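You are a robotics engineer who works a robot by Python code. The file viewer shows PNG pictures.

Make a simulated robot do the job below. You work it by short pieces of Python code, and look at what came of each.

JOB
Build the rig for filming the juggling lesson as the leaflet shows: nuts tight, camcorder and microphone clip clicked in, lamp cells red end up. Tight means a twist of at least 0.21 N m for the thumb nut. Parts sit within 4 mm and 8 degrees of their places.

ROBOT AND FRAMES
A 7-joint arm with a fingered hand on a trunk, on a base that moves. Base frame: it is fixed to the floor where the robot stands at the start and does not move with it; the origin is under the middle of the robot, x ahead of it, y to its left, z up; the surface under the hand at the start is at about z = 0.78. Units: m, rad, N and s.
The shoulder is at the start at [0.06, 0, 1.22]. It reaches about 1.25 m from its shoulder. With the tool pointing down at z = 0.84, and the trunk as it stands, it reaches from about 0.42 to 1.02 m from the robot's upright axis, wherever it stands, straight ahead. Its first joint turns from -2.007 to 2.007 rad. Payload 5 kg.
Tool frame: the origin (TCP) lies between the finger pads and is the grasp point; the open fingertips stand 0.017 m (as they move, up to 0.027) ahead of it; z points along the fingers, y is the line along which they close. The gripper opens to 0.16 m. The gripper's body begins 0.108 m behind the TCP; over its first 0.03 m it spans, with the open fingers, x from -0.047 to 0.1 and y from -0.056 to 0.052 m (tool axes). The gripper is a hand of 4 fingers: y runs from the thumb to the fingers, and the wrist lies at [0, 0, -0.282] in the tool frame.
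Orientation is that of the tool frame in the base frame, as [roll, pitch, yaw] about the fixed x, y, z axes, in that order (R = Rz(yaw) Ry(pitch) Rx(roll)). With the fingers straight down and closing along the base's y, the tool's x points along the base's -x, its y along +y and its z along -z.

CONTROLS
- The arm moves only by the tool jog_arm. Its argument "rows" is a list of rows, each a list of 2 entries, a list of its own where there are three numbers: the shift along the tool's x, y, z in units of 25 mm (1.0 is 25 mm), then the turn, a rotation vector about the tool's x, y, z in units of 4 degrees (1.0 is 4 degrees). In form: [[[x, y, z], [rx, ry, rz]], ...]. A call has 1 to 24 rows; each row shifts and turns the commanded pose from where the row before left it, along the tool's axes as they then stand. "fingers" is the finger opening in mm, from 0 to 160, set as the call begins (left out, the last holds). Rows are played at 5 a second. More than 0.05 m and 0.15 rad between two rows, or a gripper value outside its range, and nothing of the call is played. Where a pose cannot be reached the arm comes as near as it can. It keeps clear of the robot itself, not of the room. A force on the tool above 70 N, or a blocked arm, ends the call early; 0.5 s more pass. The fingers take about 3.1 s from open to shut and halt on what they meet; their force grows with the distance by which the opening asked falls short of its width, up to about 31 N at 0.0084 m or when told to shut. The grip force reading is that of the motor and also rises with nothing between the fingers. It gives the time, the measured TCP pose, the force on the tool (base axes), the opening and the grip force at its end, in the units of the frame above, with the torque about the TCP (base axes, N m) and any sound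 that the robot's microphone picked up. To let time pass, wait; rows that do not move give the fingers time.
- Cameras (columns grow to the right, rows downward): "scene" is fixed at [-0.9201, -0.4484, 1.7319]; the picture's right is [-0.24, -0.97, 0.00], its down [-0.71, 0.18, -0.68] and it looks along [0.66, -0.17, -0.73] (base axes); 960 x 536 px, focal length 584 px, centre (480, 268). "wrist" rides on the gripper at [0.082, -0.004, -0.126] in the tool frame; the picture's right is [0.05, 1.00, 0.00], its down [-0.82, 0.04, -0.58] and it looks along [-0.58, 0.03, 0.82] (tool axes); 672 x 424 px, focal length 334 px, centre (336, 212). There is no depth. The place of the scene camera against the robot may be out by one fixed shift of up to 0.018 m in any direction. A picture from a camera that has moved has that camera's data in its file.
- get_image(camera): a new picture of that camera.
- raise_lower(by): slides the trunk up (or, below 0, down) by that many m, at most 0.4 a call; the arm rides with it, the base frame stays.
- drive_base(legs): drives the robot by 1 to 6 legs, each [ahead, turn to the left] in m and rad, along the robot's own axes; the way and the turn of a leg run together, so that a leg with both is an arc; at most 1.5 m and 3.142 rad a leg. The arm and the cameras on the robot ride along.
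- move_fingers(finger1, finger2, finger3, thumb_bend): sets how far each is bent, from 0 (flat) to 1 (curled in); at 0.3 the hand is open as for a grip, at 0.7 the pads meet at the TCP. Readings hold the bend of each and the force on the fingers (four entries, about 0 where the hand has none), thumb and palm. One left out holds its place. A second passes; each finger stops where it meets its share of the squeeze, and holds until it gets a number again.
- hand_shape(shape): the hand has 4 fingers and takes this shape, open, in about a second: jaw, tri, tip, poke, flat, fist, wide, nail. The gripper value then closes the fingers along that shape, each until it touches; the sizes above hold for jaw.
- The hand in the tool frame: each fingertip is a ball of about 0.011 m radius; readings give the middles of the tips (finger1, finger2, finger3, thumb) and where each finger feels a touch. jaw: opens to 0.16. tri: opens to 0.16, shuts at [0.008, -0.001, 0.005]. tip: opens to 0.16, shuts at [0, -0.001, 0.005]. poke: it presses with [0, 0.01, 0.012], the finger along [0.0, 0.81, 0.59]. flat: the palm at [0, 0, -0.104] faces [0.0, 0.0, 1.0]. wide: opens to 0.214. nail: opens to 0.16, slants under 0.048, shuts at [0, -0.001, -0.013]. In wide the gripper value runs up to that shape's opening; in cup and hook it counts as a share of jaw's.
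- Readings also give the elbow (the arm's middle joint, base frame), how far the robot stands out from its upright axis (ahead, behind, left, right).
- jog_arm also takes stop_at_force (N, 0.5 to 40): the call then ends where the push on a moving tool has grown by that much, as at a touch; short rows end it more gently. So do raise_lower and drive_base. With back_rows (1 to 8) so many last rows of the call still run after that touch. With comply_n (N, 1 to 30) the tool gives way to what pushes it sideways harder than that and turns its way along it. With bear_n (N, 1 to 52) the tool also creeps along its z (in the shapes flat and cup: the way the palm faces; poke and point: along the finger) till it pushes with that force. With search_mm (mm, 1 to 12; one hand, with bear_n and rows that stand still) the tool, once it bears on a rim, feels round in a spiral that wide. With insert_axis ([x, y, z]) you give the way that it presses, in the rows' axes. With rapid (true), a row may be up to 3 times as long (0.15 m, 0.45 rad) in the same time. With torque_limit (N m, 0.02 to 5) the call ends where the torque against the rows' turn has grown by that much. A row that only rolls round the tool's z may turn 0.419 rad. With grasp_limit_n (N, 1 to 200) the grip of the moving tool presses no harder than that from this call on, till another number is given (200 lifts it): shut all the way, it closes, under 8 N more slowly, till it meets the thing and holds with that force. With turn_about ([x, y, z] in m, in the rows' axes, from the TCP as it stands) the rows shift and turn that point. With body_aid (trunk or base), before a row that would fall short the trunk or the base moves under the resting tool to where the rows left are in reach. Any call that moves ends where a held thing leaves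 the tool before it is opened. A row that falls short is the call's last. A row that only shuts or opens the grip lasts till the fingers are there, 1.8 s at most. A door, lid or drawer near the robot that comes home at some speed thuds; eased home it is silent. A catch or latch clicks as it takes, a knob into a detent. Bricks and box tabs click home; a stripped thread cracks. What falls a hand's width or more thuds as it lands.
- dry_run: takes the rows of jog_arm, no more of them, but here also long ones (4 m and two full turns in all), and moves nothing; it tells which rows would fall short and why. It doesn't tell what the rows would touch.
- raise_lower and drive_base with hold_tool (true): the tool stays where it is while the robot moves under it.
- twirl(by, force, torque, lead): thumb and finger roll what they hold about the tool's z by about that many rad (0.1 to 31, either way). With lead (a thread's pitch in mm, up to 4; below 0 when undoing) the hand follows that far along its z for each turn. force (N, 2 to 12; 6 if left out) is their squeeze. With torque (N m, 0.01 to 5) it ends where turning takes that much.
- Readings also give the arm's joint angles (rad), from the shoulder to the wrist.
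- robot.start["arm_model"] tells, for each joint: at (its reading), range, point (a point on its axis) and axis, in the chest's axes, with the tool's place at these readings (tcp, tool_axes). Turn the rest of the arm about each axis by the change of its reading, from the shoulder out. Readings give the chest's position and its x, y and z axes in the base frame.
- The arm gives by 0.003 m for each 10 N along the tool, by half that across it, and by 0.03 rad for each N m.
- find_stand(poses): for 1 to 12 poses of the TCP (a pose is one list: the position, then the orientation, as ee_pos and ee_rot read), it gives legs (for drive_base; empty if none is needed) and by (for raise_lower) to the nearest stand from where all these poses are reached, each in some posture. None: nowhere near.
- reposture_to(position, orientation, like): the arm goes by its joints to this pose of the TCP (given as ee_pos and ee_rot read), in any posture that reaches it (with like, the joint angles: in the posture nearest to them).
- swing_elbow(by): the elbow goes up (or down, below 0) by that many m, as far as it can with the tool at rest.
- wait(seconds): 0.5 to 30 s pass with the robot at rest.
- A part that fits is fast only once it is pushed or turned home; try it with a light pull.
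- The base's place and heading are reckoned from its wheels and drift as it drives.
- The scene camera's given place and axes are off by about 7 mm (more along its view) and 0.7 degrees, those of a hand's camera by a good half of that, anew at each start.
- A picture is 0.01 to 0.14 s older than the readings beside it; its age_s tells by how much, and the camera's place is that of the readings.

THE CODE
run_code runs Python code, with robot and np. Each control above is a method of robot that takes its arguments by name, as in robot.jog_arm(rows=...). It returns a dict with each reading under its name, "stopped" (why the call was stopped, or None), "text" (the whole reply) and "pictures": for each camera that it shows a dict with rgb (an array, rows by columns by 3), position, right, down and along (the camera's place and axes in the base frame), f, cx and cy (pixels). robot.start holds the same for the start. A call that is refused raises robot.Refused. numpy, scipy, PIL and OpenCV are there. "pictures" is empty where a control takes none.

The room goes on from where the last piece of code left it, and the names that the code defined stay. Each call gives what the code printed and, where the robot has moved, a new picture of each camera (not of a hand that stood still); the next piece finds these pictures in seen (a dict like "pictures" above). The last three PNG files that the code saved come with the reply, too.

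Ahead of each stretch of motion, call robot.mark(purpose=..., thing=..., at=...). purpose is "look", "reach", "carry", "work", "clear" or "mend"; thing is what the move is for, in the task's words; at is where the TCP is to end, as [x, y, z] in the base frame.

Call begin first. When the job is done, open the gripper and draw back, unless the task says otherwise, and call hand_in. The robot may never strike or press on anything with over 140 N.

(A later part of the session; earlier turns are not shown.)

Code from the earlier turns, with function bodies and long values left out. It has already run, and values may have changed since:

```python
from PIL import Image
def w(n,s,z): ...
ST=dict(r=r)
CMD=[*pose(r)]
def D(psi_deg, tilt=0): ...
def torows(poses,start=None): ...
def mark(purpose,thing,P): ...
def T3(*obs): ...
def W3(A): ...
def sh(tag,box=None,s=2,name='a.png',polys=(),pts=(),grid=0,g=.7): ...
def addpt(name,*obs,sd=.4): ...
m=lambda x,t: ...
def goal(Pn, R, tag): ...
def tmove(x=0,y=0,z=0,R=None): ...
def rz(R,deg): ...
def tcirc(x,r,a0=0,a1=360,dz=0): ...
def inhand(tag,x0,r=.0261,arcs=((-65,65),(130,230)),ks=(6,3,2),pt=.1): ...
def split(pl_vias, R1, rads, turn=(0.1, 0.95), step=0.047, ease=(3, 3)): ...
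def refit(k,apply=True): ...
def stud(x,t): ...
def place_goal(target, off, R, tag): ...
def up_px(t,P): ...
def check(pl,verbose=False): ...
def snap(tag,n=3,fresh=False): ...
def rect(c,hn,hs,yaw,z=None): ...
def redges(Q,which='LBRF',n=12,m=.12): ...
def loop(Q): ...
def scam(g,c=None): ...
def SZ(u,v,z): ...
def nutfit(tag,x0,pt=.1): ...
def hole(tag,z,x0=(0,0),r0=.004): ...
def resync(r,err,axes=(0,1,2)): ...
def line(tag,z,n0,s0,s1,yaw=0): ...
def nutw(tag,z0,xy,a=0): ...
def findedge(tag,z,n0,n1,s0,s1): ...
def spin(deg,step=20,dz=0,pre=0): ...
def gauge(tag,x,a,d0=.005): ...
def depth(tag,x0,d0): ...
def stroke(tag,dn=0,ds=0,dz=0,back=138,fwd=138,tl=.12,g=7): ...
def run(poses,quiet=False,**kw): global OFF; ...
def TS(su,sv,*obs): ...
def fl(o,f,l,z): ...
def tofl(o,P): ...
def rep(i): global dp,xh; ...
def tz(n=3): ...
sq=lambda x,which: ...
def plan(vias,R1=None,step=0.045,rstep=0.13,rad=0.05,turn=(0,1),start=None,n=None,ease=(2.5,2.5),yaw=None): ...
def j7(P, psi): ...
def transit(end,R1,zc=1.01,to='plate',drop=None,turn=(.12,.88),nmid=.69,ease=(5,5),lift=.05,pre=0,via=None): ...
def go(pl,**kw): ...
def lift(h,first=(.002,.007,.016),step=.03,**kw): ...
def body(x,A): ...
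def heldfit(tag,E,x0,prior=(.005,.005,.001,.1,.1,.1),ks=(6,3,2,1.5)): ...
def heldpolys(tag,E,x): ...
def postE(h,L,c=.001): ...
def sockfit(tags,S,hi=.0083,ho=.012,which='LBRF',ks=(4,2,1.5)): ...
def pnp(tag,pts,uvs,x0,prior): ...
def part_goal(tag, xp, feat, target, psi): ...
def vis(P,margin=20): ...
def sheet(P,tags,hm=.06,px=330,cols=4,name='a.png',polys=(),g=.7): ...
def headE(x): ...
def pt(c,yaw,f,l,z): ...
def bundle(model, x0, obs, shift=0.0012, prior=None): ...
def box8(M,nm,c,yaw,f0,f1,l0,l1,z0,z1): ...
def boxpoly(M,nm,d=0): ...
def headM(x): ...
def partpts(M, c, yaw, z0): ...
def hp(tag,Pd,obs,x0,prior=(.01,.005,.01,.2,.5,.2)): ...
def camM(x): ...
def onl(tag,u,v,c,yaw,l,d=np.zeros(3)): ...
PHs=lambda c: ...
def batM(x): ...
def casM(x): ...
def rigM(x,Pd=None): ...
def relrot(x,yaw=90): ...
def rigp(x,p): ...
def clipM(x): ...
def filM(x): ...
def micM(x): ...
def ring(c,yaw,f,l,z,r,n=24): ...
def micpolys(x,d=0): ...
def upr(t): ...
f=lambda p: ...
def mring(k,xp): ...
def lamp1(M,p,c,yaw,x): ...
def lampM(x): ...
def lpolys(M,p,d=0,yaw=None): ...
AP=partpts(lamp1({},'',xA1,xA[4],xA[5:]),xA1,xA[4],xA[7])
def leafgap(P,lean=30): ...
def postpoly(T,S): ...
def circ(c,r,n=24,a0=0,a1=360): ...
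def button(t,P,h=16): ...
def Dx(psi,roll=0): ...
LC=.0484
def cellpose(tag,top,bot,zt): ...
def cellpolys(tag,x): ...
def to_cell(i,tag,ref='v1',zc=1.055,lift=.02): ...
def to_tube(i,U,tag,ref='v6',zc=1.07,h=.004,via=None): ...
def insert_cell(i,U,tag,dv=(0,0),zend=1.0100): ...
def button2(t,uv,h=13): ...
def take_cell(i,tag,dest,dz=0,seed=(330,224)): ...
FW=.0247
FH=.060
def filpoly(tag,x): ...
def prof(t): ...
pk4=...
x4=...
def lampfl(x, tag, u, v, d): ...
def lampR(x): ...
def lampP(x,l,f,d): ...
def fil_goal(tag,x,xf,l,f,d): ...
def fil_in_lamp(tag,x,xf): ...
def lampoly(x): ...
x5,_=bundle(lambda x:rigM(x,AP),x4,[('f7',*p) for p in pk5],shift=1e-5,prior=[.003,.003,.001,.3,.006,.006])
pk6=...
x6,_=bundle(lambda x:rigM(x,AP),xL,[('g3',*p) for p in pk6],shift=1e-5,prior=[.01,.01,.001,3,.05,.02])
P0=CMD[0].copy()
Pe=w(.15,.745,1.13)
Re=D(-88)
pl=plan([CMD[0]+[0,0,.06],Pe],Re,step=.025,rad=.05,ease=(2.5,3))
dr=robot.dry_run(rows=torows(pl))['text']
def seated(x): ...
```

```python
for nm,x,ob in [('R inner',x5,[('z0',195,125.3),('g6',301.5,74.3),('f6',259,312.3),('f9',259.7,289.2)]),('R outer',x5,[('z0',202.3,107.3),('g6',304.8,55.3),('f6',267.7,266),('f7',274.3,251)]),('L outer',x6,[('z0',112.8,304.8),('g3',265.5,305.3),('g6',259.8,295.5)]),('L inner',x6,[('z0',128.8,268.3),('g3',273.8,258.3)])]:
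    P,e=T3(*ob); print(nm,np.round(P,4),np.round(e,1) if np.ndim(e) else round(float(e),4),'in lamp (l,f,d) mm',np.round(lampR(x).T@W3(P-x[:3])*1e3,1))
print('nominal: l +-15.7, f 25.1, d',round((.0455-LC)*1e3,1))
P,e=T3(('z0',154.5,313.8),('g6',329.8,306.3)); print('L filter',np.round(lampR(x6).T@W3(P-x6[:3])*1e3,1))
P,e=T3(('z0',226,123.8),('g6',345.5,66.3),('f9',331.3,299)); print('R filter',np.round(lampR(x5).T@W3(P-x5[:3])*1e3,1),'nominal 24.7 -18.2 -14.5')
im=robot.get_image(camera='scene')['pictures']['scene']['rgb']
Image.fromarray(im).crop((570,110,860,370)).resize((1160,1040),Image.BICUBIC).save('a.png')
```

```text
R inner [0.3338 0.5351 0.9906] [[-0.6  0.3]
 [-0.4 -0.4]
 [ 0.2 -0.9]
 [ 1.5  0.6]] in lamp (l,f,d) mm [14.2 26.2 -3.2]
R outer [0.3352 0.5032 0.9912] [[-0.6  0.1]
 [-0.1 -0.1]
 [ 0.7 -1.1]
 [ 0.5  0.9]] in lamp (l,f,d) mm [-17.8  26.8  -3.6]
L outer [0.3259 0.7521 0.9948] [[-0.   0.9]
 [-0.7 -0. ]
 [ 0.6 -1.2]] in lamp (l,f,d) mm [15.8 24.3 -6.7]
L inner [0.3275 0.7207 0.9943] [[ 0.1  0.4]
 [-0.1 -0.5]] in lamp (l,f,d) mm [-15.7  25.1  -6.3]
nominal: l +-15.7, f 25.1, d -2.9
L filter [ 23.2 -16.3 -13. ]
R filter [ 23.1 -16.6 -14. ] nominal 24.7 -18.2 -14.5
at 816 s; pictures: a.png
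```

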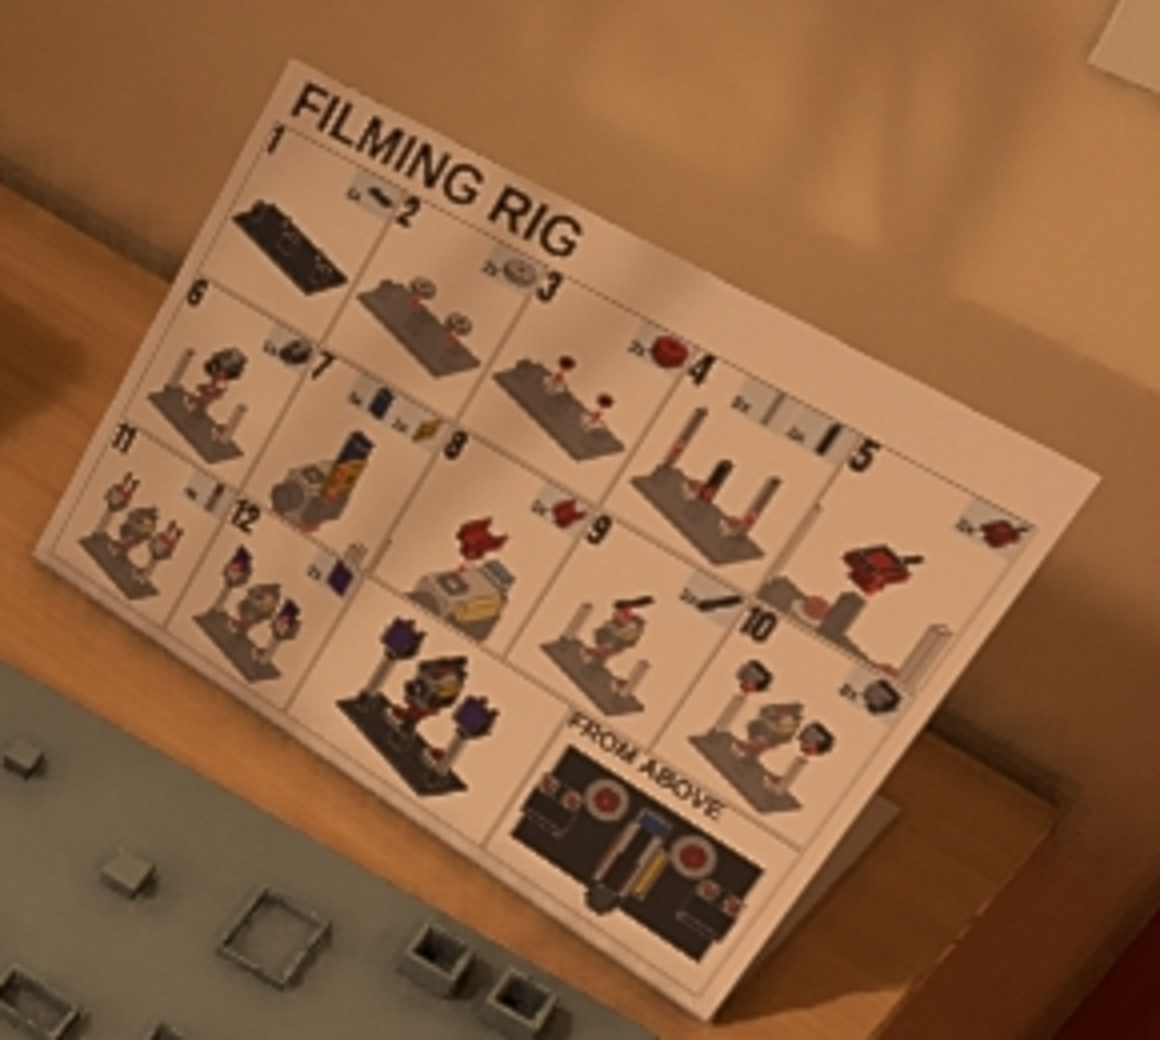

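```python
def mod(x):
    M=rigM(x[:6],AP); M['cL']=lampP(x[:6],*x[6:9]); M['cR']=lampP(x[:6],*x[9:12]); return M
c0=[.0157,.0251,-.003,-.0157,.0251,-.003]
ob=[('g3',*p) for p in pk6]+[('g3','cL',265.5,305.3),('g3','cR',273.8,258.3),('y3','yBL1',322.3,184.5),('y3','yBR1',311.5,266.3),('y3','yBR0',320.5,303),('y3','cL',339.3,194.5),('y3','cR',336,243.7)]
xa,_=bundle(mod,np.r_[x6,c0],ob,shift=.002,prior=[.01,.01,.003,2,.02,.02]+[.02]*6)
ob=[('f6',*p) for p in pk4]+[('f6','cL',259,312.3),('f6','cR',267.7,266),('w2b','yBL1',328.5,184.7),('w2b','yBR1',319.7,268.3),('w2b','yBR0',327,303.3),('w2b','cL',344.8,194.8),('w2b','cR',343.5,244.8)]
xb,_=bundle(mod,np.r_[x4,c0],ob,shift=.002,prior=[.01,.01,.003,2,.02,.02]+[.02]*6)
print('left',np.round(xa[6:]*1e3,1),'right',np.round(xb[6:]*1e3,1))
sh('g4',(230,60,440,260),5,'a.png',g=.55)
sh('w2b',(220,20,430,200),5,'b.png',g=.55)
```

```text
x [ 0.2999  0.7363  0.9883  1.4934  0.039  -0.0048  0.0153  0.0255 -0.0053 -0.0166  0.0258 -0.0049] 
sd [0.0014 0.0014 0.0014 0.2103 0.0043 0.0043 0.0003 0.0003 0.0005 0.0003 0.0003 0.0005] 
shifts {'g3': [1.7, -0.5, 1.1], 'y3': [-1.8, 0.6, -1.5]} rms px 0.29
x [ 0.3066  0.5201  0.9886  1.2817  0.0406 -0.0053  0.0159  0.0251 -0.0052 -0.0163  0.0259 -0.0049] 
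sd [0.0014 0.0014 0.0014 0.215  0.0045 0.0044 0.0003 0.0003 0.0005 0.0003 0.0003 0.0005] 
shifts {'f6': [1.3, -1.3, 0.4], 'w2b': [-1.3, 1.4, -0.5]} rms px 0.32
left [ 15.3  25.5  -5.3 -16.6  25.8  -4.9] right [ 15.9  25.1  -5.2 -16.3  25.9  -4.9]
at 816 s; pictures: a.png, b.png
```

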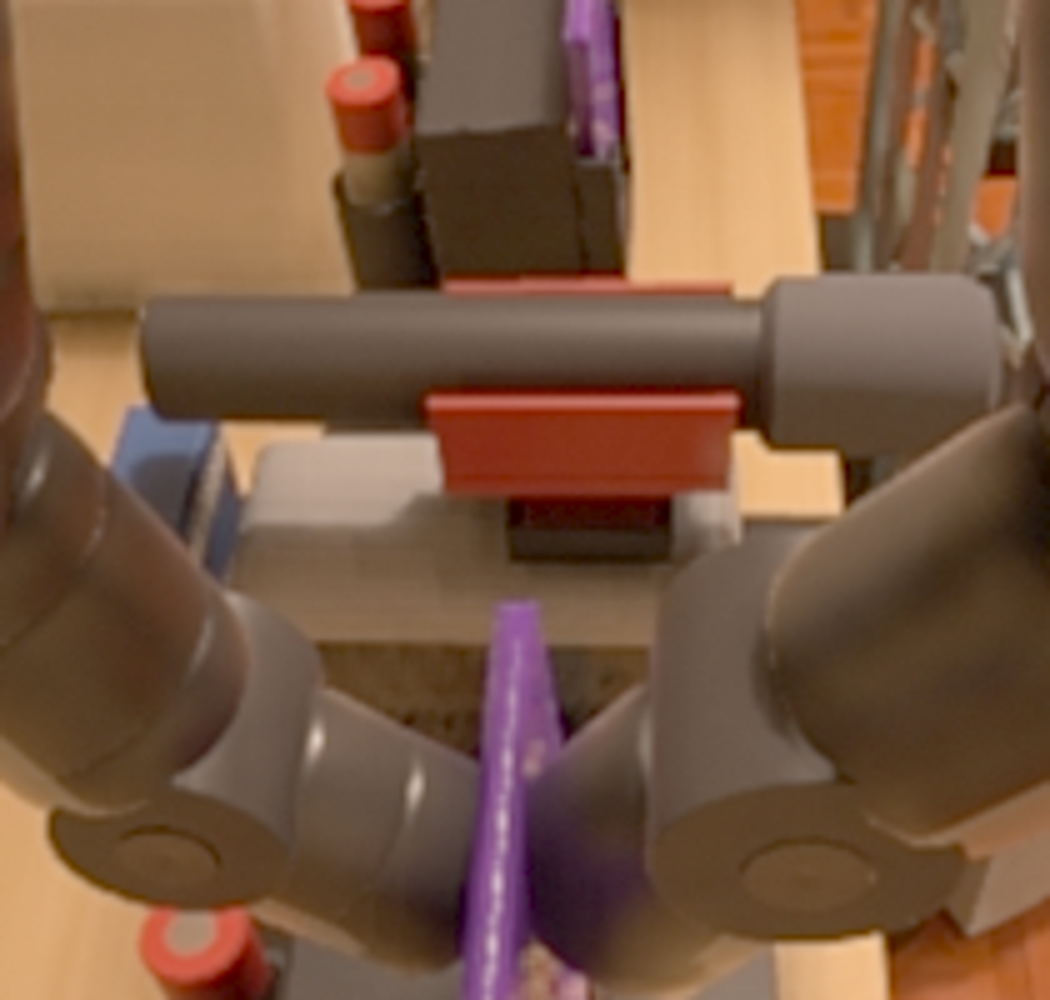

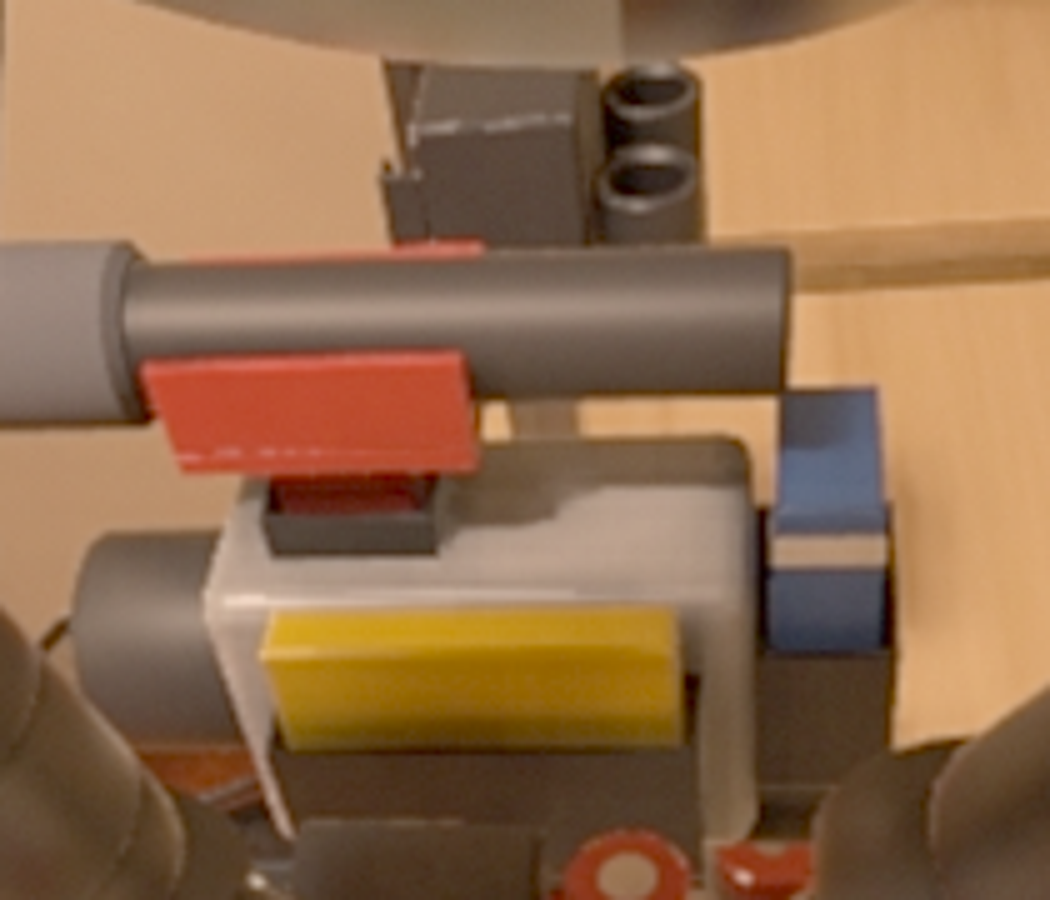

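Request:
hand_in()

```text
Handed in.
```

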